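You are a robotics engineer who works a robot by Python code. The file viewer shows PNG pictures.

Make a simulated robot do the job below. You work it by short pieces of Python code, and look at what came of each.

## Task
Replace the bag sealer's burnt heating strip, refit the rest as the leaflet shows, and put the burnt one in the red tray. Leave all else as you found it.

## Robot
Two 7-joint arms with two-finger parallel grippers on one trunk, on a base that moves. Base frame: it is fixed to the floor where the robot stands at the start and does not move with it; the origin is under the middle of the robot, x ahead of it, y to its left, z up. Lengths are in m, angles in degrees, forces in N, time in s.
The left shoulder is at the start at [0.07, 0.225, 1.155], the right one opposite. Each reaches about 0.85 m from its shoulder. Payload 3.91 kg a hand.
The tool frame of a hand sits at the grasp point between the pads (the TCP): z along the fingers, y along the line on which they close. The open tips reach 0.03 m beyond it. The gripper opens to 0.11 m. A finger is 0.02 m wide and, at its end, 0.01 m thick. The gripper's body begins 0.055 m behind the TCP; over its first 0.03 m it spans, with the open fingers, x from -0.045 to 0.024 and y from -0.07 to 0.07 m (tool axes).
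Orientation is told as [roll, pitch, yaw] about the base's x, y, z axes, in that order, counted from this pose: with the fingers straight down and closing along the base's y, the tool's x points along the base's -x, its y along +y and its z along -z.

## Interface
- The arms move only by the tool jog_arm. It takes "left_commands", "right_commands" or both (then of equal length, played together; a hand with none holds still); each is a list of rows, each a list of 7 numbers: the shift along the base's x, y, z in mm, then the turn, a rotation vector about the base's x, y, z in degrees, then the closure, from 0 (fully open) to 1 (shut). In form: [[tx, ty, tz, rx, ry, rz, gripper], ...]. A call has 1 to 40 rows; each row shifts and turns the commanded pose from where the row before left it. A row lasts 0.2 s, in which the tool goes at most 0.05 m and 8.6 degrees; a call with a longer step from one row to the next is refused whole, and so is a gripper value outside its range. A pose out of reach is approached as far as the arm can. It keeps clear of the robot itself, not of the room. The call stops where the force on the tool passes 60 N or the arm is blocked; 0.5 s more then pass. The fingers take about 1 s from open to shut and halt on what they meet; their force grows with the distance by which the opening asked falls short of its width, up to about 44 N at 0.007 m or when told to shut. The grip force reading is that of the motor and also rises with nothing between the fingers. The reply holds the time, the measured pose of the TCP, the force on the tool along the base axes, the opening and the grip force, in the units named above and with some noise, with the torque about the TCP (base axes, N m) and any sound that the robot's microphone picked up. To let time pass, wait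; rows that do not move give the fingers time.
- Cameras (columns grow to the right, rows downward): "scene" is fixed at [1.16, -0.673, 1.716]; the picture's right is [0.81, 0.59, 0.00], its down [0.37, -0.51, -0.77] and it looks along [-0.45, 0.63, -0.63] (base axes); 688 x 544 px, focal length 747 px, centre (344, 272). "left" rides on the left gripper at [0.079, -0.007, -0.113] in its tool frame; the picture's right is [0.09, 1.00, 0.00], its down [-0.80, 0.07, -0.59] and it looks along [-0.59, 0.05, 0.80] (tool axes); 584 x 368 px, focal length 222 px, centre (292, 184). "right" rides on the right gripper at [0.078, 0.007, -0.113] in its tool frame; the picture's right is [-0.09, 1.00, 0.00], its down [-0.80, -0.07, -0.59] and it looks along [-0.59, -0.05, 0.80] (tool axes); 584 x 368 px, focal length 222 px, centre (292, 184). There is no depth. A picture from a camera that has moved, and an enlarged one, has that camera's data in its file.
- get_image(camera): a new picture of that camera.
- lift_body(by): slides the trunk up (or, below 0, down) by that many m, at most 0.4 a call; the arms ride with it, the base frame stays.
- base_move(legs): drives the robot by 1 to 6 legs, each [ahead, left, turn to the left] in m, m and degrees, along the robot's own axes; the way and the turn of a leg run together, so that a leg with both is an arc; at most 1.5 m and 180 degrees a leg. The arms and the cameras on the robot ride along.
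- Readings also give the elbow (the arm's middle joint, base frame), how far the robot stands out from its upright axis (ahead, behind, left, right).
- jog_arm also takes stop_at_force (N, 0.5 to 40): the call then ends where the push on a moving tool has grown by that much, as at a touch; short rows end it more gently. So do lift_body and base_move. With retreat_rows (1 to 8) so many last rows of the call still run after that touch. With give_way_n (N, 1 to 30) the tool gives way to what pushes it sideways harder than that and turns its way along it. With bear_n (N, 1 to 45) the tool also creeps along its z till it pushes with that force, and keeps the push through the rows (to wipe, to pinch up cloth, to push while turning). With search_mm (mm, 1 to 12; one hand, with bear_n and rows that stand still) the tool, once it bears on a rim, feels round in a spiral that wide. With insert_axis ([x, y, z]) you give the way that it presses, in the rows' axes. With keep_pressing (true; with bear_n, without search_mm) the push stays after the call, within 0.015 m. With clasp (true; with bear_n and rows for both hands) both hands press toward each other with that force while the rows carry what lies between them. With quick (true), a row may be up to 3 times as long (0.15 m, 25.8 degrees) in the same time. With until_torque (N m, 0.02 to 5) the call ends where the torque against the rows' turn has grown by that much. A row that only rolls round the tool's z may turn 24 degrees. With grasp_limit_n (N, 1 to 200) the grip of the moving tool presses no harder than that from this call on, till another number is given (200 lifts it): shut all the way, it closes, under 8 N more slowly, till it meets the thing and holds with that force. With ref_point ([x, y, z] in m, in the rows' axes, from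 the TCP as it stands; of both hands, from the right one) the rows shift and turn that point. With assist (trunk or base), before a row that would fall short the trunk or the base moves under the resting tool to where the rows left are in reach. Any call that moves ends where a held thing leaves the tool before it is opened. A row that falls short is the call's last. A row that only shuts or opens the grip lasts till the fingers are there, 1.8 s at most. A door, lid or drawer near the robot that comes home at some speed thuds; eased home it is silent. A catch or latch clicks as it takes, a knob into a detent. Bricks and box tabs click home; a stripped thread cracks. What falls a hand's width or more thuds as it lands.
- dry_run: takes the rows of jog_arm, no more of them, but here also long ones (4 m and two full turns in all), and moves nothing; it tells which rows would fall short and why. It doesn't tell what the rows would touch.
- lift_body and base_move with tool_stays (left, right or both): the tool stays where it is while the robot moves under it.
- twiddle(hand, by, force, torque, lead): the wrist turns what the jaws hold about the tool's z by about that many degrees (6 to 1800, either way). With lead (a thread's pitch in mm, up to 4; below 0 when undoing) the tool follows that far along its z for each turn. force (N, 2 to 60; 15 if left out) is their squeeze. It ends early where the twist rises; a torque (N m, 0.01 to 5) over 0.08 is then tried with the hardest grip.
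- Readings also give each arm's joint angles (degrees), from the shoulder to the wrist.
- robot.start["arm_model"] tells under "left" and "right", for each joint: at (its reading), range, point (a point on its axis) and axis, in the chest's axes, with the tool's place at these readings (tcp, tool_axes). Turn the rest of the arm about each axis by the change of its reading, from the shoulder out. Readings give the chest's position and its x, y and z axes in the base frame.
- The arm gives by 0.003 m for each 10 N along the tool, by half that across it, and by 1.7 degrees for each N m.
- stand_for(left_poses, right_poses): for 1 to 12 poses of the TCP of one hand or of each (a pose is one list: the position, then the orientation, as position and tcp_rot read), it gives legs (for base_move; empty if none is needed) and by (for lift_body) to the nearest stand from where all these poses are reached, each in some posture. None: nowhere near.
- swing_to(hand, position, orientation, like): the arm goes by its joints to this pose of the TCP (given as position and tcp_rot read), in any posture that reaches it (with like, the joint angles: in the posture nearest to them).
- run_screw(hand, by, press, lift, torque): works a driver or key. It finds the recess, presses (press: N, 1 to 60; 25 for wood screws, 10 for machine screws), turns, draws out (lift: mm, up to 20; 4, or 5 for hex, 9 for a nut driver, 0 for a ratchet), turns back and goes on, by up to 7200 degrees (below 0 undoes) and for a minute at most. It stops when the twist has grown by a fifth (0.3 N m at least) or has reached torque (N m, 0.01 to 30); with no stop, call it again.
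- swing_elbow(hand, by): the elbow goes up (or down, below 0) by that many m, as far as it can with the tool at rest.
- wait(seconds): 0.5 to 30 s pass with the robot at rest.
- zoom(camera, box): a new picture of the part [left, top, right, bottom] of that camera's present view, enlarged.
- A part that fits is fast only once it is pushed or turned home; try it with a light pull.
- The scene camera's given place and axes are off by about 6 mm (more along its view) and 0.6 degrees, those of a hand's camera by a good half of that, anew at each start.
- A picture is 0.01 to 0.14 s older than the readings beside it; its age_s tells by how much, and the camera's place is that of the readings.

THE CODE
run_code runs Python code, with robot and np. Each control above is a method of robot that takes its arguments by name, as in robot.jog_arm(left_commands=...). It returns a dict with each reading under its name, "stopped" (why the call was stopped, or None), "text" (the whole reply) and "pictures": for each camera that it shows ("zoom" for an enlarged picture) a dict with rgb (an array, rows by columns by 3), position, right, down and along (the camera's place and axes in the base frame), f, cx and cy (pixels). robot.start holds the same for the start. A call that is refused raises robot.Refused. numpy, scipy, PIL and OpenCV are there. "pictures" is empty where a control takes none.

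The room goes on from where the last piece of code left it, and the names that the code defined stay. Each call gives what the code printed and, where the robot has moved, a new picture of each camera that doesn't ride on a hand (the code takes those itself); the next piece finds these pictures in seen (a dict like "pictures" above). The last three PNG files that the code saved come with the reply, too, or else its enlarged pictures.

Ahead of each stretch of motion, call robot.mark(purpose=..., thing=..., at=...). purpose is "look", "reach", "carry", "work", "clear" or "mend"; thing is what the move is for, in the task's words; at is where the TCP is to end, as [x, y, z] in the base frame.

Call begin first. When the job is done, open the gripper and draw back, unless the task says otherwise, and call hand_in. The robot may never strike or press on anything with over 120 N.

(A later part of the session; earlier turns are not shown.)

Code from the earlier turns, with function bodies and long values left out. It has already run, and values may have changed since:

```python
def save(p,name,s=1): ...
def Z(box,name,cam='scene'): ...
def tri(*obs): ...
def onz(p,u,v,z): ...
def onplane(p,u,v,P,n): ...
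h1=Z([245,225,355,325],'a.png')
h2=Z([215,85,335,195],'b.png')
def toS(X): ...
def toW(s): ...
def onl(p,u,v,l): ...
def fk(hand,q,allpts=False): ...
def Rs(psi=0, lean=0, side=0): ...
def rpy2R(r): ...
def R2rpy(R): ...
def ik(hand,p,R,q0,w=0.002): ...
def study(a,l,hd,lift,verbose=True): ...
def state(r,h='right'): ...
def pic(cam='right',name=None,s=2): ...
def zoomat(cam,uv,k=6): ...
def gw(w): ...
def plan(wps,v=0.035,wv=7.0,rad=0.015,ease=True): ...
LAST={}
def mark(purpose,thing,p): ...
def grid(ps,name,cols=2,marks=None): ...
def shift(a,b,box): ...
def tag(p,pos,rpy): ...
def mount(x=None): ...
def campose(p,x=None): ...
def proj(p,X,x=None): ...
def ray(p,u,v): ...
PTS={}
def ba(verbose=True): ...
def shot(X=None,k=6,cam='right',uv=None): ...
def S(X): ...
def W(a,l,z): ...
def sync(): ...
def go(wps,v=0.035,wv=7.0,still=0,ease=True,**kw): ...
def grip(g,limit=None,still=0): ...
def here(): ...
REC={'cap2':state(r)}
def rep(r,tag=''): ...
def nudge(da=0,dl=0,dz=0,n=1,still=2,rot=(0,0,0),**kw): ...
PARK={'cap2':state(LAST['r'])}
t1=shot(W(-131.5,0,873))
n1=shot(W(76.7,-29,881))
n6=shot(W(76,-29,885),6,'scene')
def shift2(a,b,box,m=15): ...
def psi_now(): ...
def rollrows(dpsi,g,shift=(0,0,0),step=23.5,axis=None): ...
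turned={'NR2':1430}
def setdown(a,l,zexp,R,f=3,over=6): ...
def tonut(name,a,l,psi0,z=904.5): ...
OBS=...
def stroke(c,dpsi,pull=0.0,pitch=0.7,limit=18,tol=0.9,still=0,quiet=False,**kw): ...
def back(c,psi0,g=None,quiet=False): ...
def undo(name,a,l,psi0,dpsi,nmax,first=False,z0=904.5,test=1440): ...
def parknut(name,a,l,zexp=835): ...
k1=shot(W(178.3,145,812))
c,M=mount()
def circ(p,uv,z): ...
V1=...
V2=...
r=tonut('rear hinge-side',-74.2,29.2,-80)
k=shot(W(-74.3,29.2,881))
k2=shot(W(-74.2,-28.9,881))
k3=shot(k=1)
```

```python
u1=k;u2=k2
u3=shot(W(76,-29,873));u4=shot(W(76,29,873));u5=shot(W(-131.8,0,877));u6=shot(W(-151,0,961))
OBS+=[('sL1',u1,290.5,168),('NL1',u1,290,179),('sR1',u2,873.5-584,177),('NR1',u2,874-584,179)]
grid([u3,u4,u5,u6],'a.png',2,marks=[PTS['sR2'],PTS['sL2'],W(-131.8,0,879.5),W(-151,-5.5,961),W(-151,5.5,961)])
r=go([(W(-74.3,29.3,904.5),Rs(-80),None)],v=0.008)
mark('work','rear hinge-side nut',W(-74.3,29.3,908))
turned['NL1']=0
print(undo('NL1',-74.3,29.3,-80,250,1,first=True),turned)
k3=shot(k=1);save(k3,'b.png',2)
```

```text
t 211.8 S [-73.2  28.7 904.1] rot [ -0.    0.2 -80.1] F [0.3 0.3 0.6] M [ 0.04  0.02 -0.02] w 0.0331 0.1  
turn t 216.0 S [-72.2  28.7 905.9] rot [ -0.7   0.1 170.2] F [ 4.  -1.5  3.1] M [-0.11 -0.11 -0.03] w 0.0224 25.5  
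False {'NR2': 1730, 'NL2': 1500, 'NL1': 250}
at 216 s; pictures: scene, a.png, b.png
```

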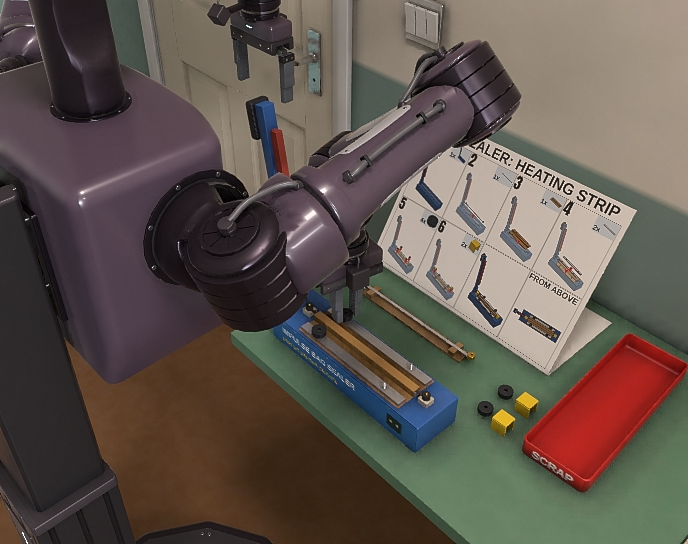

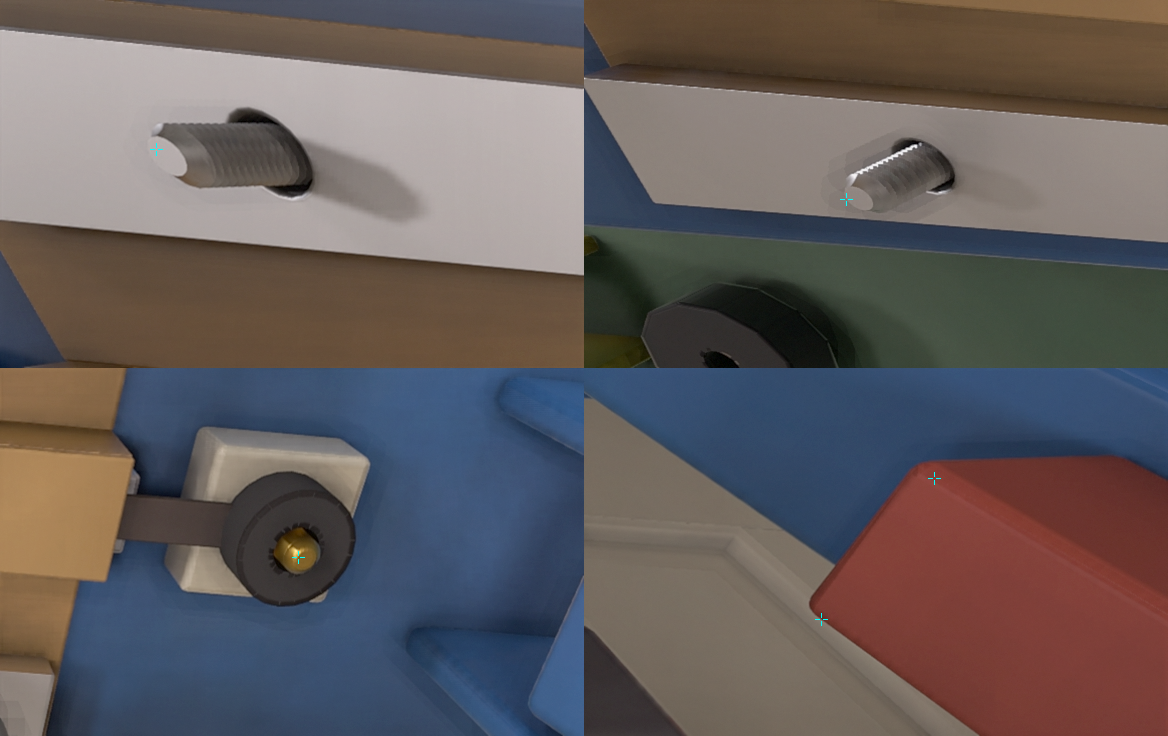

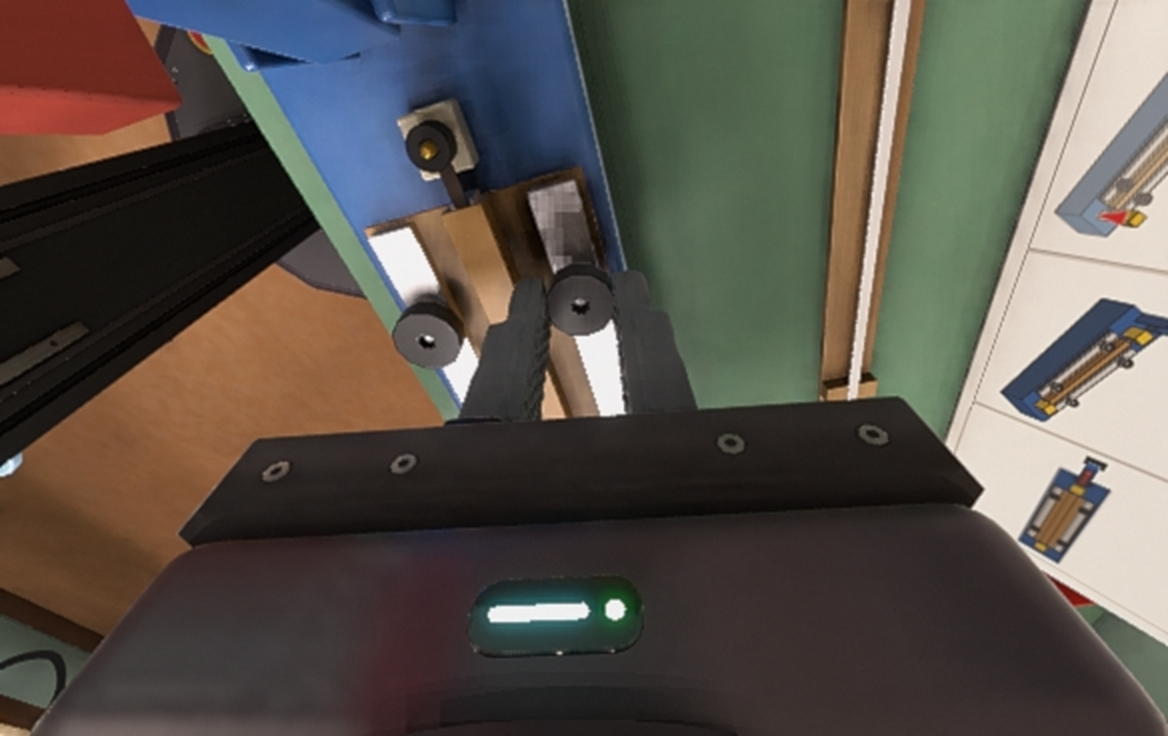

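```python
print(LAST['r']['right_joint angles'])
u7=shot(W(-131.8,0,877));u8=shot(W(-74.2,-28.9,881))
n7=shot(W(76,-29,885),6,'scene');print(shift2(n6,n7,(400,400,490,450)),n7['cx']-n6['cx'],n7['cy']-n6['cy'])
print(undo('NL1',-74.3,29.3,-80,250,7),turned)
n5=shot(W(-74,29,886),4);grid([n5,u7,u8],'a.png',2,marks=[W(-131.8,0,879.5),PTS['NR1']])
```

```text
[109.2, 5.5, -131.5, 106.8, -48.0, 7.9, -72.2]
(0.02, -0.15, 0.964) 0.0 0.0
turn t 224.3 S [-73.5  29.8 903.7] rot [ -0.6  -0.4 169.9] F [4.  2.5 1.2] M [ 0.02 -0.05  0.03] w 0.0242 14.6  
turn t 231.7 S [-72.9  27.8 904.3] rot [ -0.9  -0.1 170.1] F [ 4.7 -1.   3.3] M [-0.02  0.01  0.  ] w 0.0226 17.3  
turn t 240.0 S [-72.   28.6 906.1] rot [ -0.9   0.4 169.9] F [ 4.5 -2.1  2.1] M [-0.04 -0.13  0.01] w 0.0243 15.0  
turn t 248.2 S [-73.5  29.2 907.2] rot [ -0.   -0.4 170. ] F [-0.   1.5  0.4] M [0.01 0.03 0.  ] w 0.0226 16.7  
turn t 255.9 S [-73.3  29.5 910.2] rot [ -0.7   0.4 170. ] F [ 1.5 -1.2 -0.2] M [-0.04 -0.03 -0.01] w 0.0239 15.9  
  turned 1500 F -0.28 rise 3.8
True {'NR2': 1730, 'NL2': 1500, 'NL1': 1500}
at 256 s; pictures: scene, a.png
```

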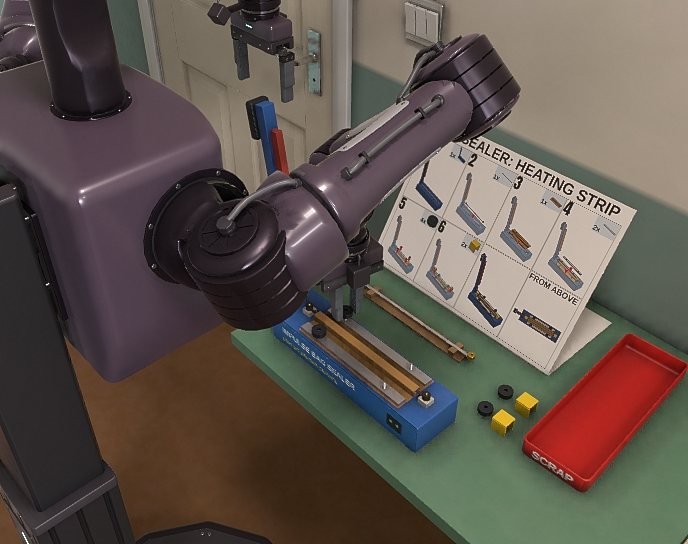

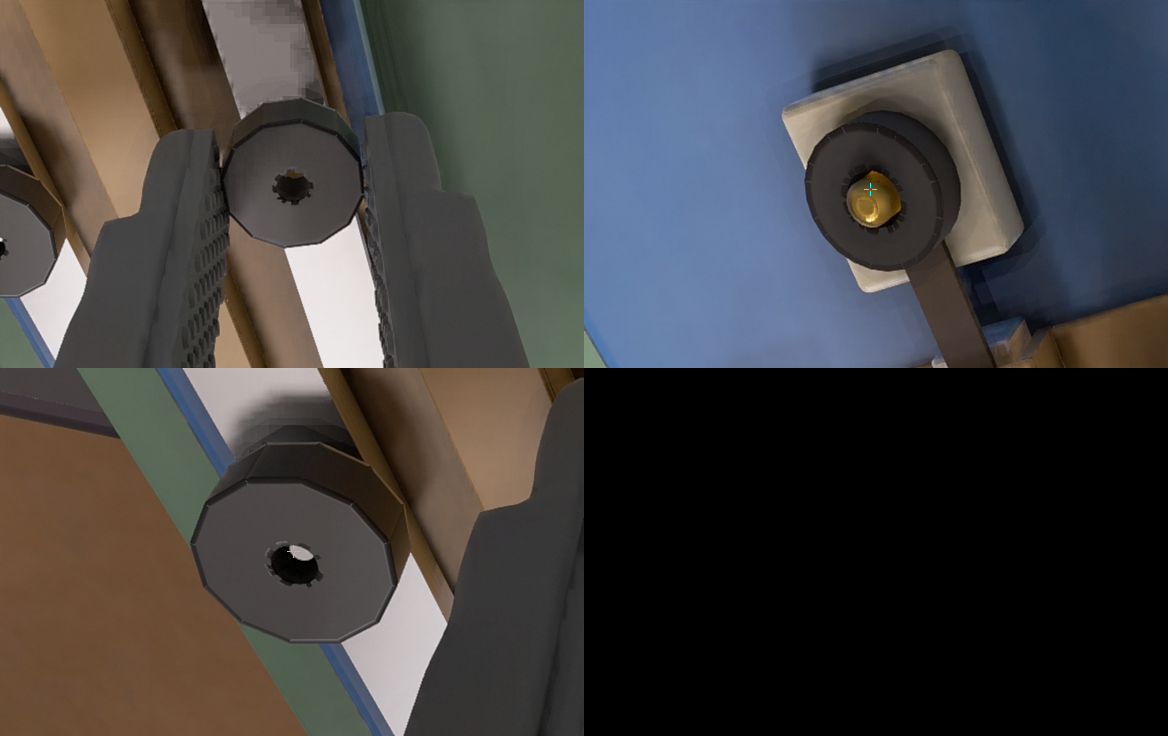

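```python
r=parknut('rear hinge-side',142,145,835.5)
k=shot(W(142,145,814));grid([k],'a.png',1)
PARK['NL1']=state(LAST['r'])
```

```text
t 262.1 S [141.7 145.8 840. ] rot [-0.2 -0.2  0. ] F [-0.4 -0.1 -0.2] M [ 0.04 -0.01  0.  ] w 0.0239 15.5  
 t 263.6 S [142.  144.1 836.7] rot [-0.2 -0.2  0. ] F [-0.6 -0.3 -0.6] M [-0.02 -0.01  0.  ] w 0.0239 15.4 stopped in row 5 (right hand): the force on the tool changed by as much as was asked; the commanded pose now l
at 264 s; pictures: scene, a.png
```

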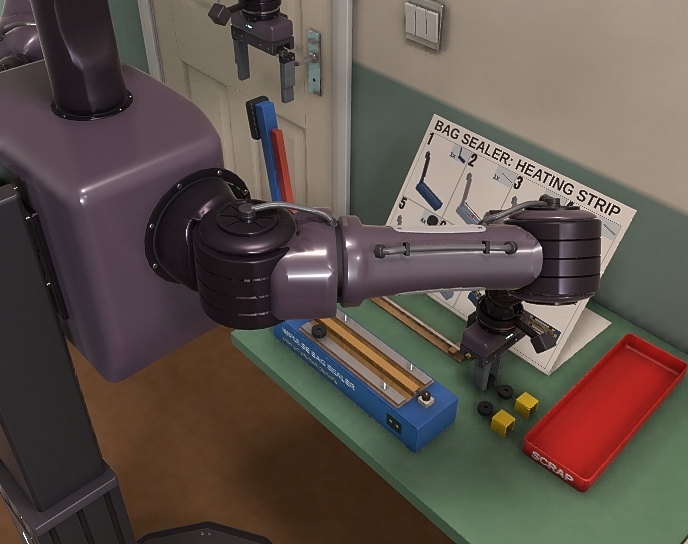

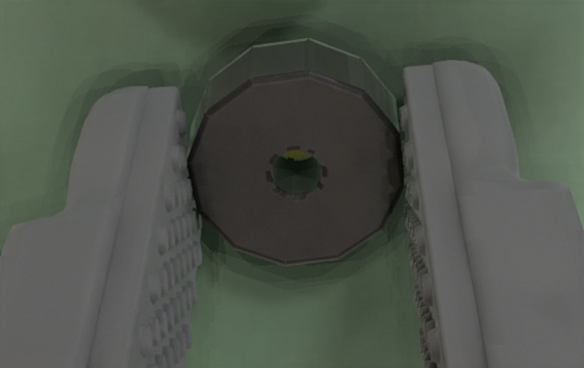

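```python
mark('clear','rear hinge-side nut',W(142,145,870))
r=grip(gw(.033))
r=tonut('front hinge-side',-74.1,-28.8,-65)
k=shot(W(-74.1,-28.8,881));k2=shot(W(-74.3,29.2,875));grid([k,k2],'a.png',2,marks=[PTS['NR1'],W(-74.3,29.2,877.4)]);print(r['right_joint angles'])
```

```text
grip t 264.6 S [141.8 146.1 836.2] rot [-0.3 -0.3  0. ] F [-0.5 -0.1  0.3] M [ 0.01 -0.03 -0.01] w 0.033 0.1  
 t 268.7 S [-75.2 -29.4 918.4] rot [  0.4   0.  -65. ] F [-0.4  0.3 -0.4] M [-0.01 -0.01 -0.03] w 0.0322 0.0  
[90.4, 16.7, -109.0, 115.0, -72.9, -8.1, 163.0]
at 269 s; pictures: scene, a.png
```

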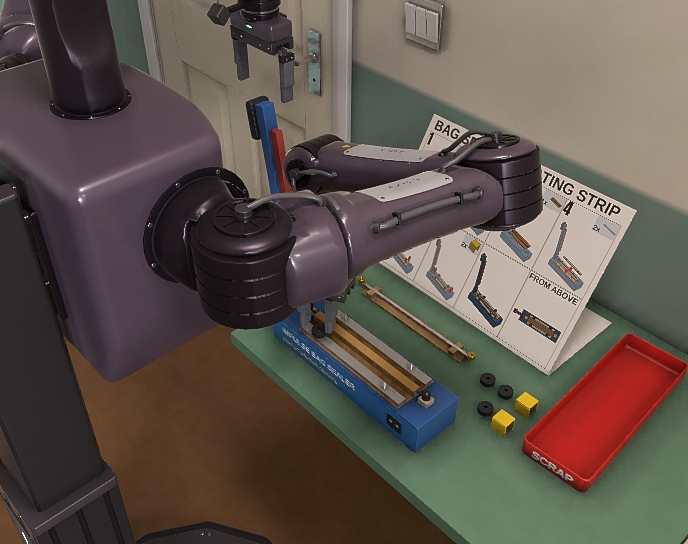

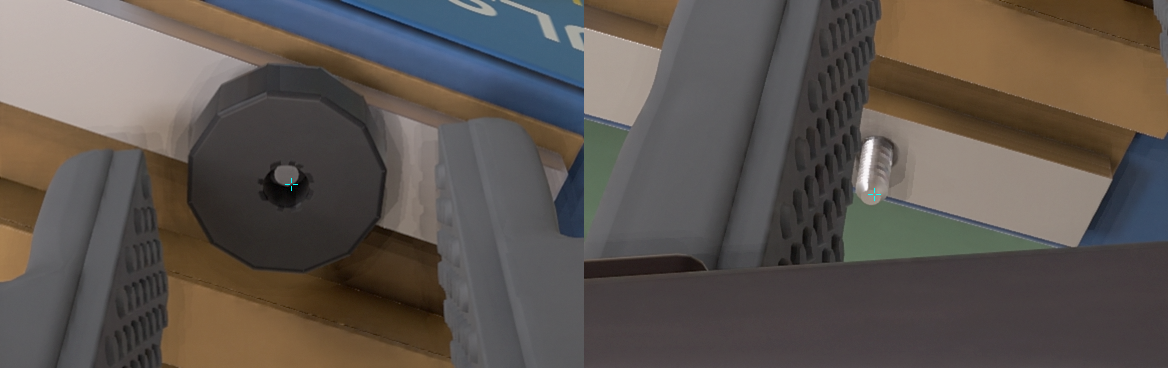

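```python
OBS+=[('NR1',k,286,186),('sR1',k,286,174),('sL1',k2,871-584,196)]
print(S(onz(k,286,186,.8808)))
r=go([(W(-73.8,-28.7,904.5),Rs(-65),None)],v=0.008)
mark('work','front hinge-side nut',W(-73.8,-28.7,908))
turned['NR1']=0
print(undo('NR1',-73.8,-28.7,-65,188,1,first=True),turned)
k3=shot(k=1);save(k3,'b.png',2)
```

```text
[-73.68 -28.3  880.8 ]
 t 269.6 S [-73.2 -27.5 904.4] rot [ -0.1  -0.  -65. ] F [ 0.1 -0.4  0. ] M [ 0.03 -0.03 -0.01] w 0.0322 0.0  
turn t 273.3 S [-74.2 -28.  904.2] rot [  0.5  -0.6 122.8] F [-1.1  4.4  0.6] M [0.14 0.02 0.  ] w 0.0225 25.6  
False {'NR2': 1730, 'NL2': 1500, 'NL1': 1500, 'NR1': 188}
at 273 s; pictures: scene, b.png
```

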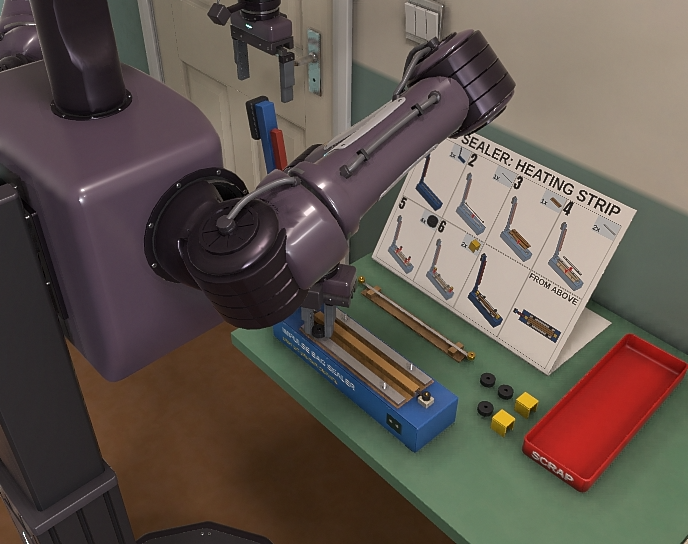

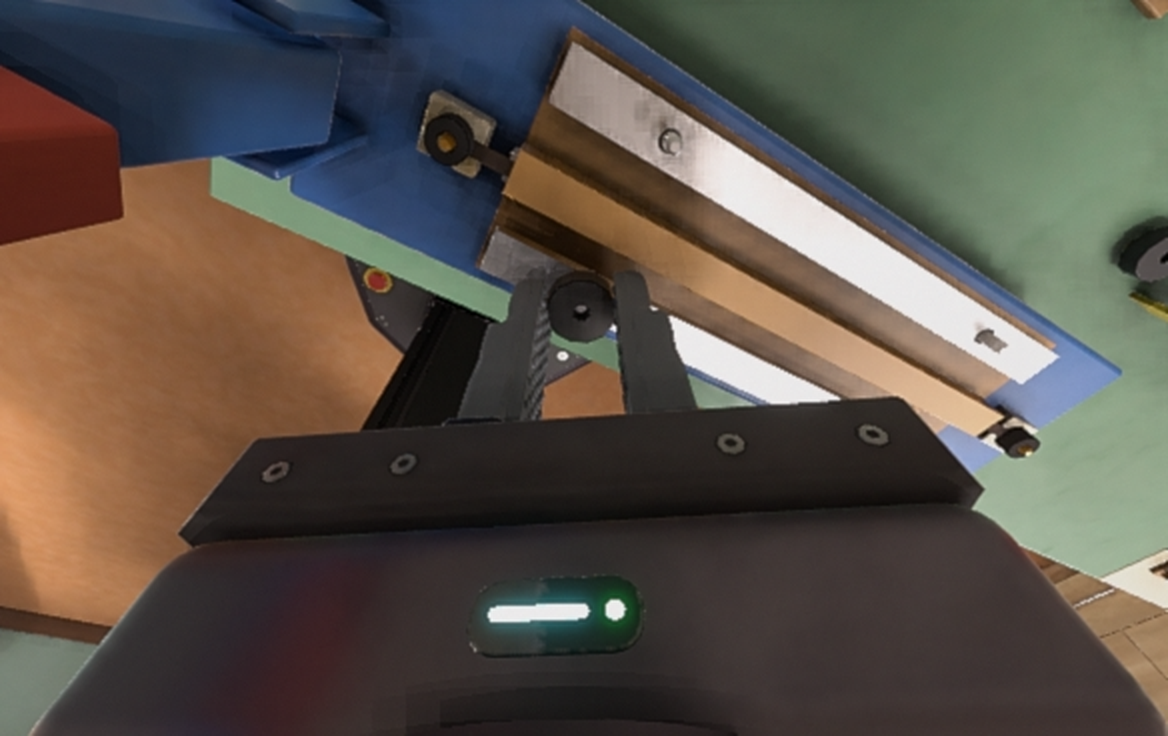

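```python
w1=shot(W(-131.8,0,877));w2=shot(W(-74.3,29.2,875));w3=shot(W(76,29,875));w4=shot(W(134,0,877))
grid([w1,w2,w3,w4],'a.png',2,marks=[W(-131.8,0,879.5),W(-74.3,29.2,877.4),PTS['sL2'],PTS['post2']])
print(undo('NR1',-73.8,-28.7,-65,188,9),turned)
n5=shot(W(-74,-29,886),4);grid([n5],'b.png',1)
```

```text
turn t 280.3 S [-74.1 -28.2 904.8] rot [ -0.2  -0.  123.2] F [ 0.2 -1.2  3.5] M [-0.1  -0.05 -0.03] w 0.0226 16.8  
turn t 286.5 S [-74.  -29.5 904.3] rot [ -0.3  -0.4 123.3] F [ 4.1 -1.8 -0.1] M [-0.06 -0.12 -0.03] w 0.0226 16.1  
turn t 293.3 S [-71.7 -29.  904.5] rot [ -0.7   0.1 123. ] F [ 3.9 -5.3  3.9] M [-0.09 -0.05  0.  ] w 0.0224 16.0  
turn t 300.6 S [-74.  -30.  905.3] rot [ -0.3  -0.4 122.8] F [ 4.4 -1.8  3.5] M [-0.06 -0.1  -0.01] w 0.0225 16.9  
turn t 307.8 S [-73.2 -29.6 904.6] rot [ -0.    0.2 123.3] F [-3.4  0.   1.7] M [ 0.03 -0.03 -0.04] w 0.0227 16.7  
turn t 314.2 S [-73.5 -28.8 906.8] rot [  0.   -0.4 123.1] F [2.9 0.3 2.5] M [ 0.03 -0.03 -0.03] w 0.0226 15.7  
turn t 320.9 S [-72.7 -28.2 910.5] rot [ -0.3  -0.1 123.1] F [-0.3 -0.3  0.1] M [-0.01 -0.   -0.01] w 0.0227 15.1  
  turned 1504 F -0.67 rise 4.0
True {'NR2': 1730, 'NL2': 1500, 'NL1': 1500, 'NR1': 1504}
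at 321 s; pictures: scene, a.png, b.png
```

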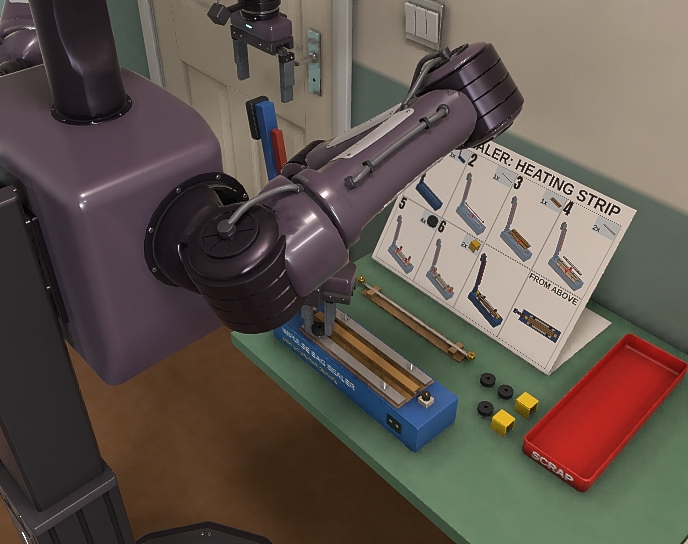

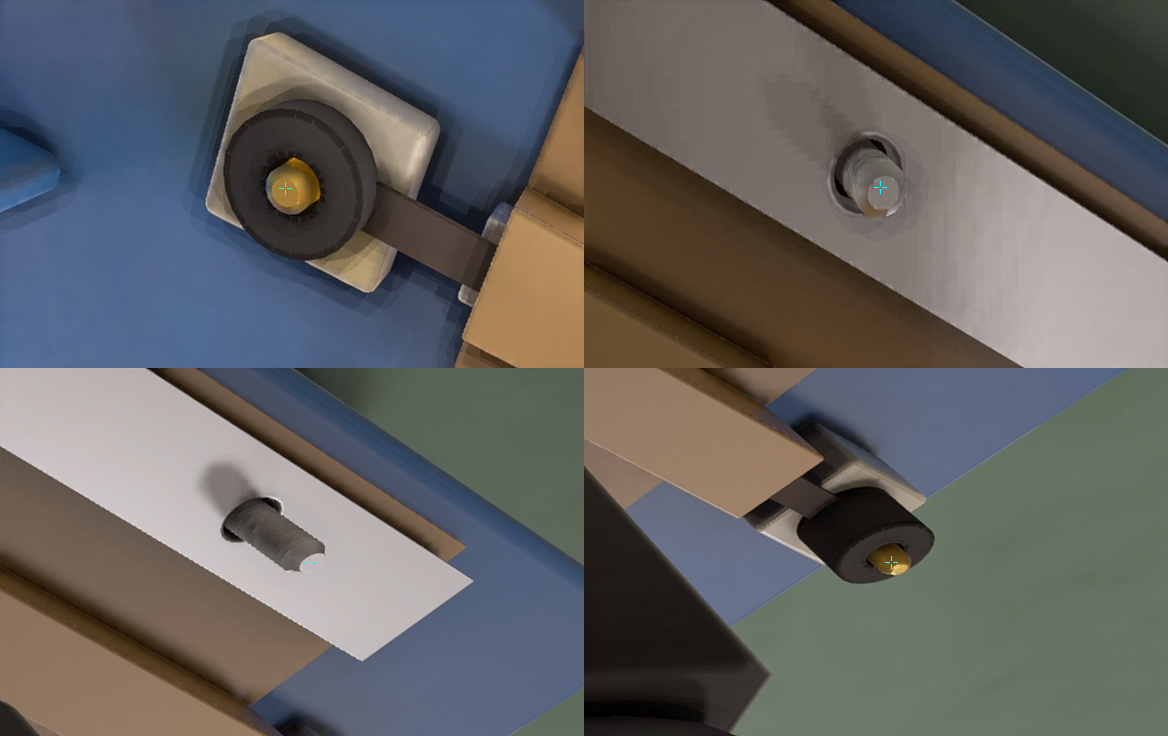

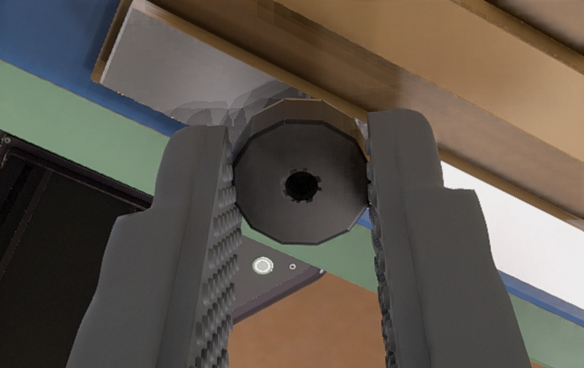

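```python
r=parknut('front hinge-side',142,95,835.5)
PARK['NR1']=state(LAST['r'])
k=shot(W(142,95,814));grid([k],'a.png',1)
OBS+=[('post1',w1,284,195),('sL1',w2,882-584,194),('sL2',w3,312.5,563-368),('post2',w4,899-584,567-368),('post1',u5,299,556-368),('post1',t1,292,234),('sR2',u3,168,157),('sL2',u4,858.5-584,198)]
ba()
```

```text
t 326.1 S [140.8  93.7 840.2] rot [ 0.1 -0.5 -0.3] F [-0.6 -1.7 -0.1] M [0.01 0.01 0.02] w 0.0227 15.2  
 t 327.4 S [140.6  94.4 836.6] rot [ 0.1 -0.5 -0.3] F [-0.   0.2 -0.1] M [-0.02 -0.   -0.02] w 0.0227 14.8 stopped in row 4 (right hand): the force on the tool changed by as much as was asked; the commanded pose now l 
eye1 right 298.5 184.5 [-0.4 -2.1]
barR_o scene 265 402 [-2.3  0.3]
post2 right 295 194 [-0.8  3.1]
blk2b scene 592 425 [ 3.3 -1.6]
finger [0.9 0. ]
finger [ 2.9 -0.4]
finger [-0.2 -1.8]
finger [-0.9  0.1]
finger [ 1.3 -0.5]
finger [-0.2  0.8]
finger [-1.1  0.6]
finger [3.  0.6]
cost 65.29385744690711 cal [-4.76  0.    2.04  2.41  2.74  2.71 -0.4  -2.02  4.93 -4.39  1.91  0.75 -0.38  0.9  -0.97] 
sd [0.23 0.16 0.53 1.06 0.78 0.71 1.58 1.71 2.14 1.6  1.54 1.48 0.13 0.13 0.59]
NL1 [-73.99  29.12 881.72] [0.18 0.22 0.52]
NL2 [ 76.15  29.21 881.46] [0.13 0.15 0.59]
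NR1 [-73.93 -28.91 881.84] [0.17 0.13 0.51]
NR2 [ 76.55 -28.89 882.24] [0.31 0.2  0.77]
barL1i [-110.     20.78  868.31] [0.66 0.42 0.92]
barL1o [-110.46   36.98  867.53] [0.77 0.56 1.05]
barL_o [113.09  36.77 867.18] [0.23 0.24 0.76]
barR1i [-110.98  -20.99  867.09] [0.53 0.25 0.76]
barR1o [-110.4   -36.94  867.94] [0.5  0.23 0.73]
barR_i [112.82 -20.95 867.  ] [0.18 0.18 0.6 ]
barR_o [112.83 -36.74 867.19] [0.18 0.18 0.6 ]
blk2a [143.02   8.2  869.72] [0.17 0.22 0.76]
blk2b [143.45  -8.57 871.22] [0.18 0.19 0.77]
c1a [-119.78   11.9   885.51] [0.66 0.37 0.82]
c1b [-118.03  -11.83  887.29] [0.58 0.27 0.75]
c1c [-145.07   11.81  885.6 ] [0.69 0.38 0.79]
c1d [-144.    -11.94  886.4 ] [0.62 0.3  0.74]
c2a [147.13  11.81 885.98] [0.25 0.23 0.82]
c2b [147.34 -11.74 887.57] [0.23 0.18 0.75]
c2c [121.48  12.17 885.46] [0.31 0.25 0.81]
c2d [121.78 -11.65 886.55] [0.28 0.19 0.74]
clL [115.16  39.73 861.37] [0.23 0.24 0.77]
clR [114.96 -39.55 861.44] [0.17 0.16 0.6 ]
eye1 [-172.49  159.73  821.37] [0.52 0.63 0.84]
eye2 [ 93.82 160.32 820.75] [0.3  0.52 0.96]
post1 [-131.44    0.07  881.76] [0.23 0.16 0.59]
post2 [134.24   0.15 880.86] [0.17 0.16 0.58]
rid1L [-113.9     7.2   872.42] [0.62 0.34 0.84]
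rid1R [-113.1    -6.84  873.22] [0.57 0.29 0.79]
sL1 [-73.97  28.97 878.78] [0.16 0.16 0.6 ]
sL2 [ 76.05  29.2  878.28] [0.13 0.13 0.57]
sR1 [-73.96 -28.85 878.82] [0.17 0.19 0.81]
sR2 [ 76.01 -28.92 878.08] [0.14 0.13 0.59]
at 327 s; pictures: scene, a.png
```

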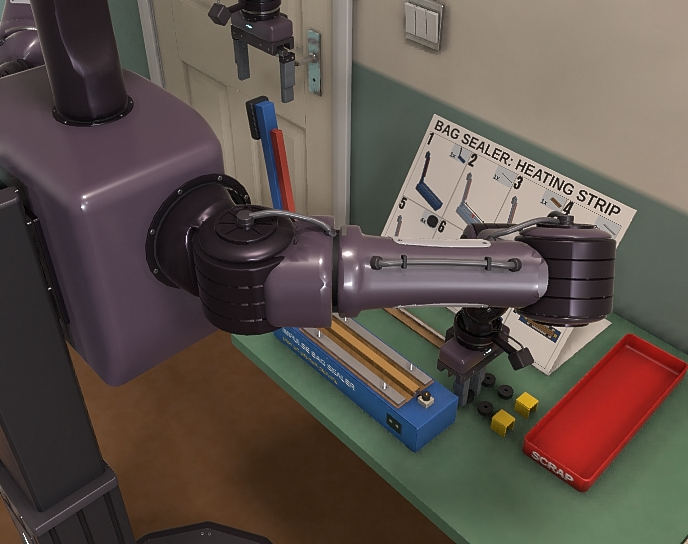

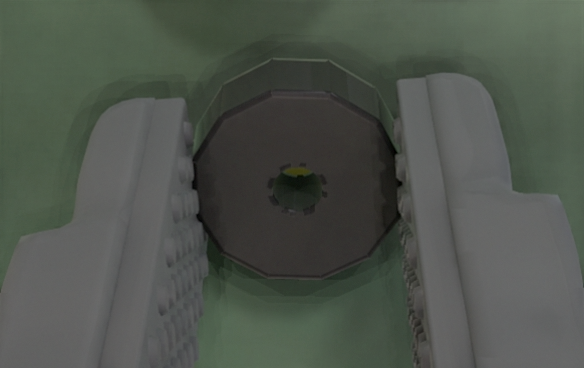

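```python
mark('clear','front hinge-side nut',W(141,95,870))
r=grip(gw(.033))
mark('reach','rear clamp bar',W(1,29,893))
r=go([(W(140.6,94.4,868),Rs(),None),(W(125,88,918),None,gw(.028)),(W(70,58,935),None,gw(.02)),(W(8,31,928),None,None),(W(1,29.3,918),None,None),(W(1,29.3,908),None,None)],v=[.02,.035,.04,.035,.015,.008],still=3)
b1=shot(W(1,29,867));b2=shot(W(76,29,872));b3=shot(W(1,29,870),6,'scene');grid([b1,b2],'a.png',2,marks=[PTS['sL2'],W(1,21,867.2),W(1,37,867.2),W(1,7,872.8)]);grid([b3],'b.png',1)
```

```text
grip t 328.2 S [142.4  94.1 838.1] rot [-0.5 -0.2 -0.3] F [ 0.8 -0.  -0.3] M [-0.01  0.01  0.01] w 0.0326 0.1  
 t 331.1 S [ -0.   29.9 907.3] rot [0.5 0.  0.2] F [ 0.3  0.7 -0.6] M [0.01 0.01 0.  ] w 0.0196 0.0
at 331 s; pictures: scene, a.png, b.png
```

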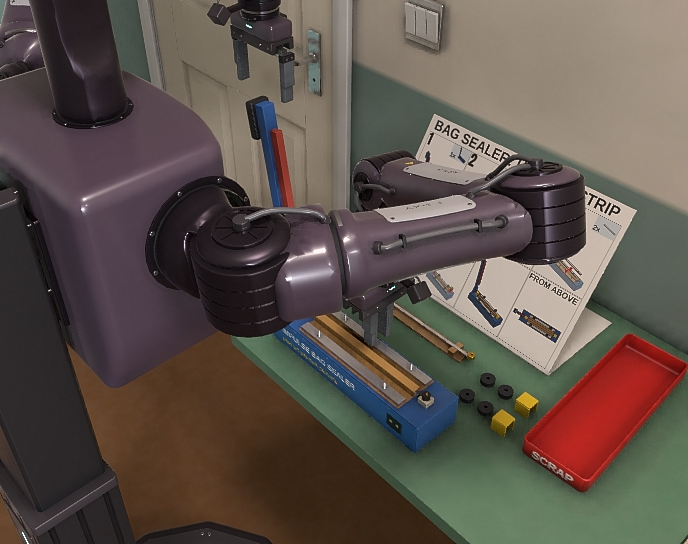

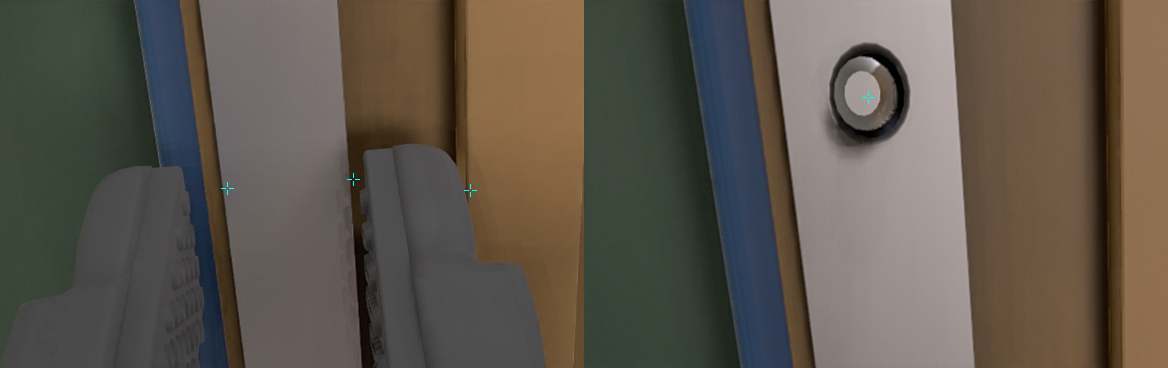

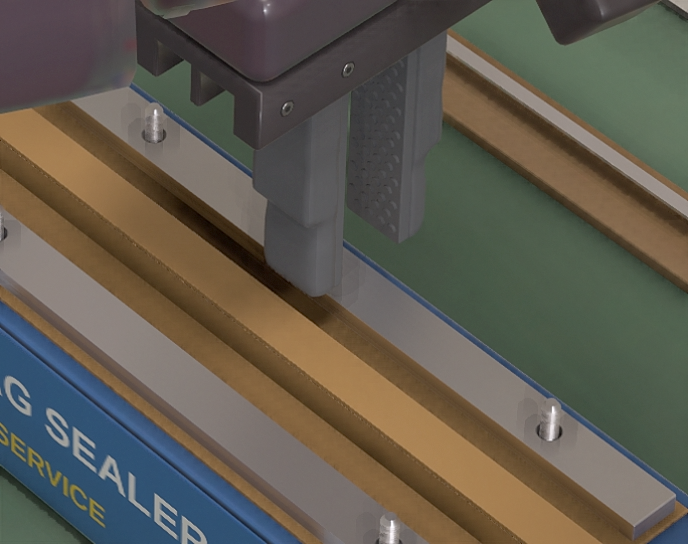

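```python
r=go([(W(1,29.5,892.3),Rs(),None)],v=0.003,stop_at_force=4,still=1)
b1=shot(W(1,29,867));b3=shot(W(1,29,870),6,'scene');grid([b1],'a.png',1);grid([b3],'b.png',1)
```

```text
t 332.9 S [  1.2  28.9 891. ] rot [ 0.   0.2 -0.2] F [-0.9 -0.4  0.6] M [-0.03 -0.01  0.  ] w 0.0196 0.1
at 333 s; pictures: scene, a.png, b.png
```

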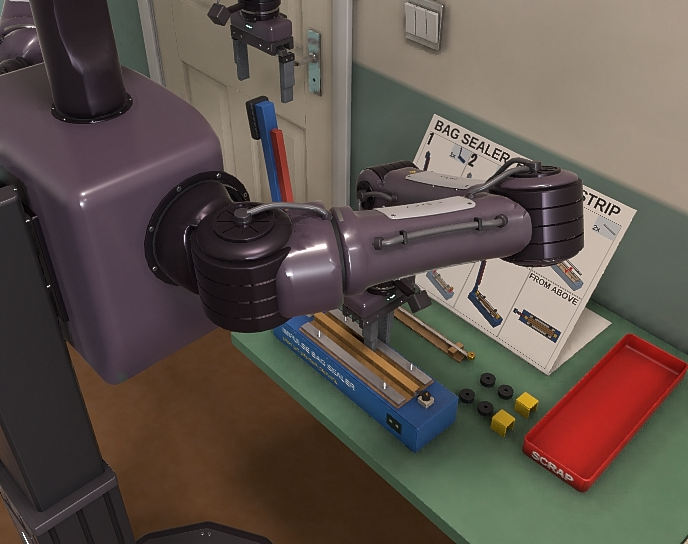

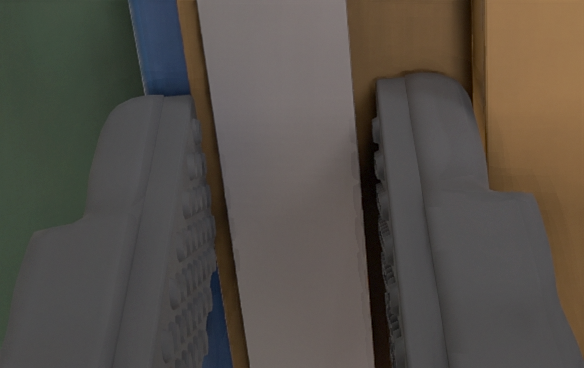

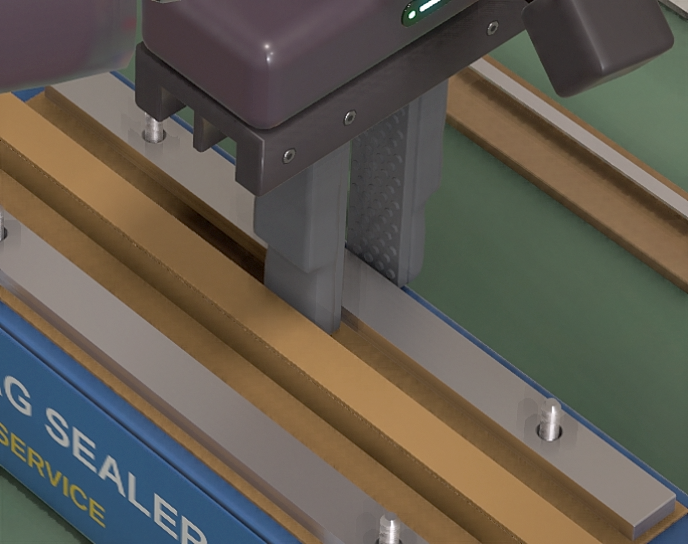

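```python
r=grip(1,35)
REC['barL']=state(r)
b4=shot(W(76,29,872))
mark('work','rear clamp bar',W(1,29,915))
r=go([(W(1,29.2,915),Rs(),None)],v=0.004,stop_at_force=8,still=1)
b2=shot(W(76,29,885));b3=shot(W(1,29,870),6,'scene');grid([b4,b2],'a.png',2);grid([b3],'b.png',1)
```

```text
grip t 334.1 S [  1.   29.1 890.7] rot [-0.2  0.  -0.2] F [ 0.3  0.4 -0.7] M [-0.02 -0.01 -0.01] w 0.015 29.5  
 t 337.0 S [  1.1  28.4 917.3] rot [-0.1  0.  -0.2] F [-0.3  0.   0.6] M [0.01 0.03 0.01] w 0.015 29.7
at 337 s; pictures: scene, a.png, b.png
```

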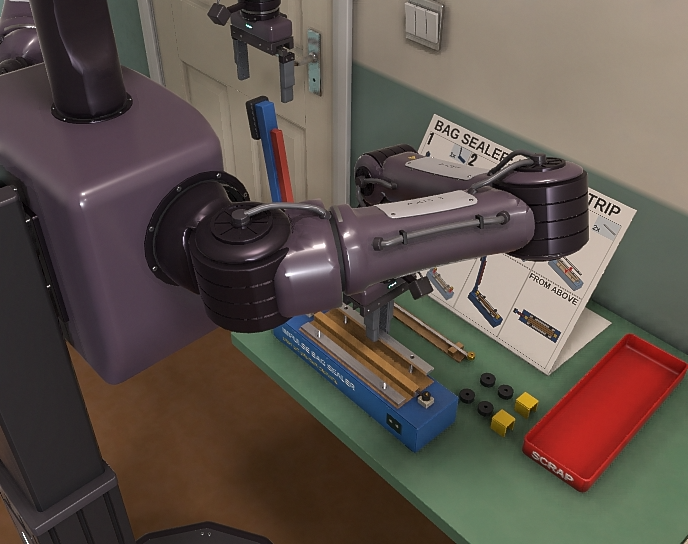

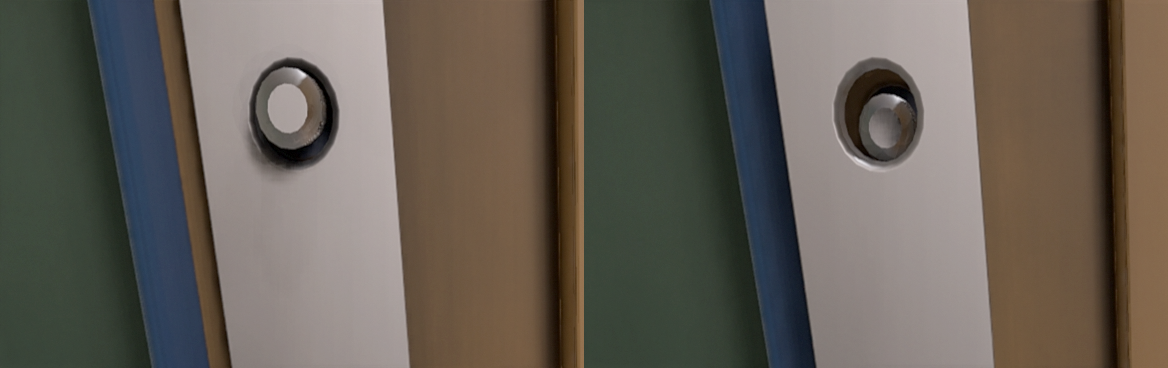

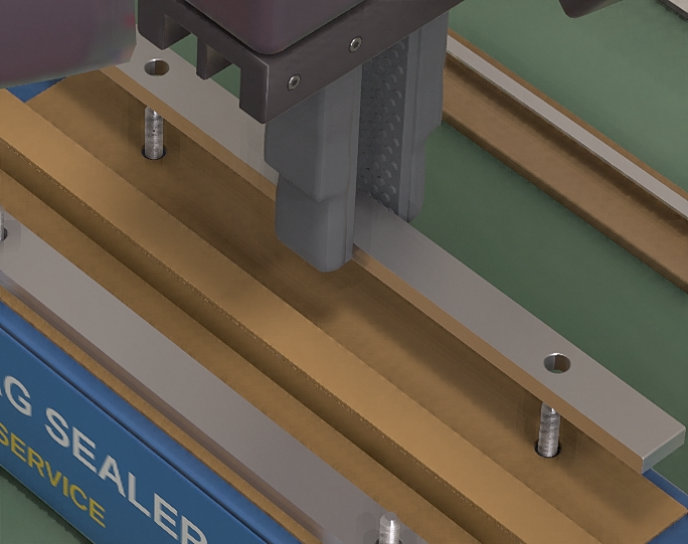

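```python
REF={'barL_seated':b4,'barL_above':b2,'barL_scene':b3}
mark('carry','rear clamp bar',W(1,115,830))
r=go([(W(1,50,919),Rs(),None),(W(1,100,905),None,None),(W(1,115,875),None,None),(W(1,115,836),None,None)],v=[.025,.03,.03,.018])
r=setdown(1,115,830,Rs())
b2=shot(W(76,115,805),3);b3=shot(W(1,115,805),3,'scene');grid([b2],'a.png',1);grid([b3],'b.png',1)
```

```text
t 339.1 S [  1.3 115.9 834.2] rot [0.6 0.  0.3] F [-0.1  0.1 -0.2] M [-0.01  0.01  0.05] w 0.015 29.4  
 t 340.7 S [  2.4 116.5 830.2] rot [0.1 0.2 0.4] F [-0.8 -0.1 -0.5] M [0.   0.   0.04] w 0.015 29.5 stopped in row 6 (right hand): the force on the tool changed by as much as was asked; the commanded pose now l
at 341 s; pictures: scene, a.png, b.png
```

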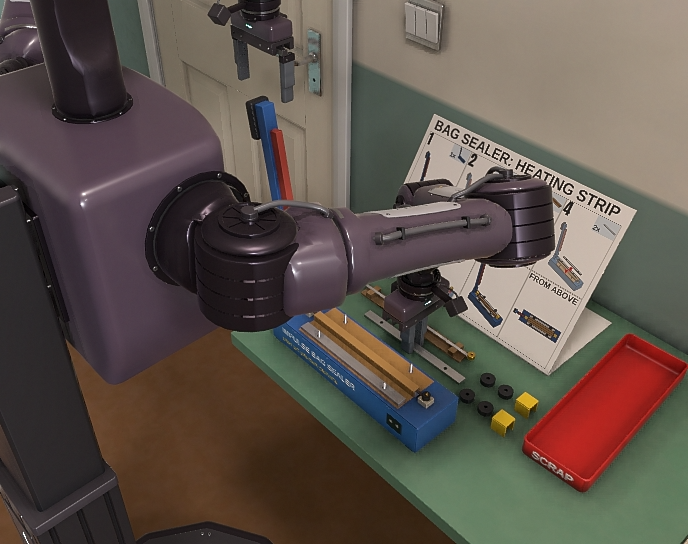

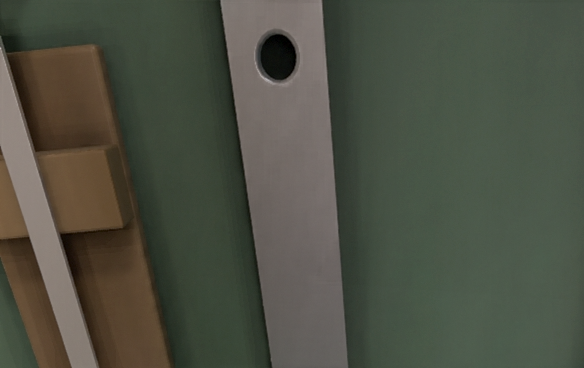

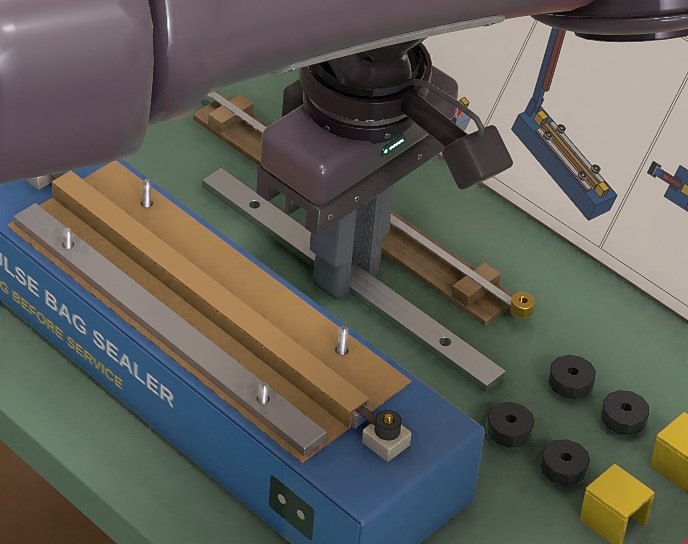

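```python
PARK['barL']=state(LAST['r'])
mark('clear','rear clamp bar',W(2,116,860))
r=grip(gw(.022))
mark('reach','front clamp bar',W(1,-29,892))
r=go([(W(2.4,116.5,860),Rs(),None),(W(2,100,912),None,None),(W(1,50,928),None,None),(W(1,-22,926),None,None),(W(1,-29.2,917),None,gw(.0185)),(W(1,-29.2,908),None,None)],v=[.02,.035,.04,.035,.015,.008],still=3)
b1=shot(W(1,-29,867));b2=shot(W(76,-29,872));b3=shot(W(1,-29,870),6,'scene');grid([b1,b2],'a.png',2,marks=[PTS['sR2'],W(1,-21,867.2),W(1,-37,867.2),W(1,-7,872.8)]);grid([b3],'b.png',1)
```

```text
grip t 341.6 S [  1.5 114.1 830.1] rot [ 0.   0.1 -0.2] F [-0.9 -0.7  0.3] M [ 0.01 -0.01 -0.02] w 0.0219 0.1  
 t 344.3 S [  1.  -28.5 909.1] rot [ 0.2 -0.1  0.1] F [-0.4  1.1  0.3] M [ 0.02 -0.03  0.01] w 0.0186 0.0
at 344 s; pictures: scene, a.png, b.png
```

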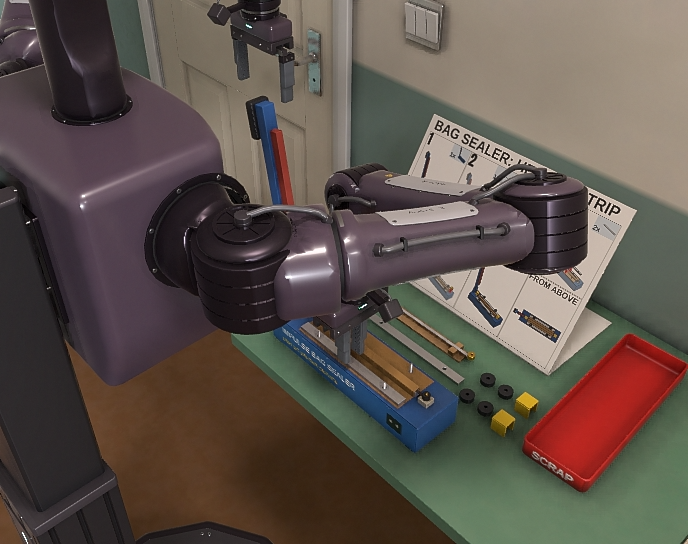

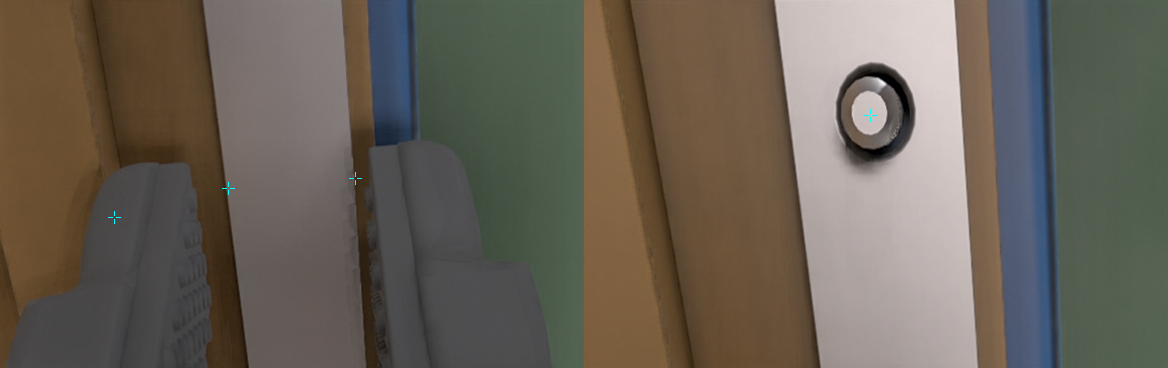

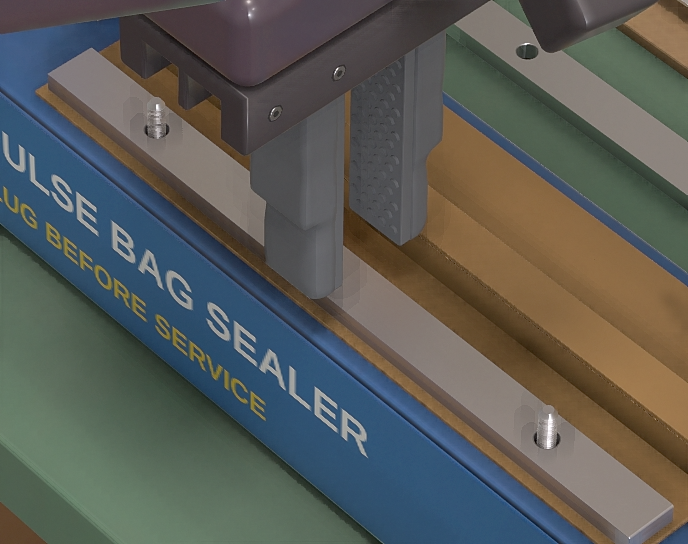

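```python
r=go([(W(1,-29.1,892),Rs(),None)],v=0.003,stop_at_force=4,still=1)
if here()[2]<893.6:
    r=grip(1,35);REC['barR']=state(r);REF['barR_seated']=shot(W(76,-29,872))
    mark('work','front clamp bar',W(1,-29,915))
    r=go([(W(1,-29,915),Rs(),None)],v=0.004,stop_at_force=8,still=1)
b2=shot(W(76,-29,885));b3=shot(W(1,-29,870),6,'scene');grid([b2],'a.png',1);grid([b3],'b.png',1)
```

```text
t 346.6 S [  1.2 -27.7 891.7] rot [-0.4  0.2  0.3] F [ 0.9 -0.6  1.7] M [ 0.01 -0.01 -0.04] w 0.0186 0.0 stopped in row 9 (right hand): the force on the tool changed by as much as was asked; the commanded pose now l 
grip t 347.6 S [  0.8 -27.5 891.7] rot [-0.4  0.1  0.3] F [-0.2  0.6  2. ] M [ 0.04 -0.17 -0.02] w 0.0149 30.0  
 t 349.6 S [  1.7 -28.9 915. ] rot [0.2 0.  0.2] F [ 0.3  0.4 -0.5] M [ 0.   -0.01 -0.02] w 0.0149 30.4
at 350 s; pictures: scene, a.png, b.png
```

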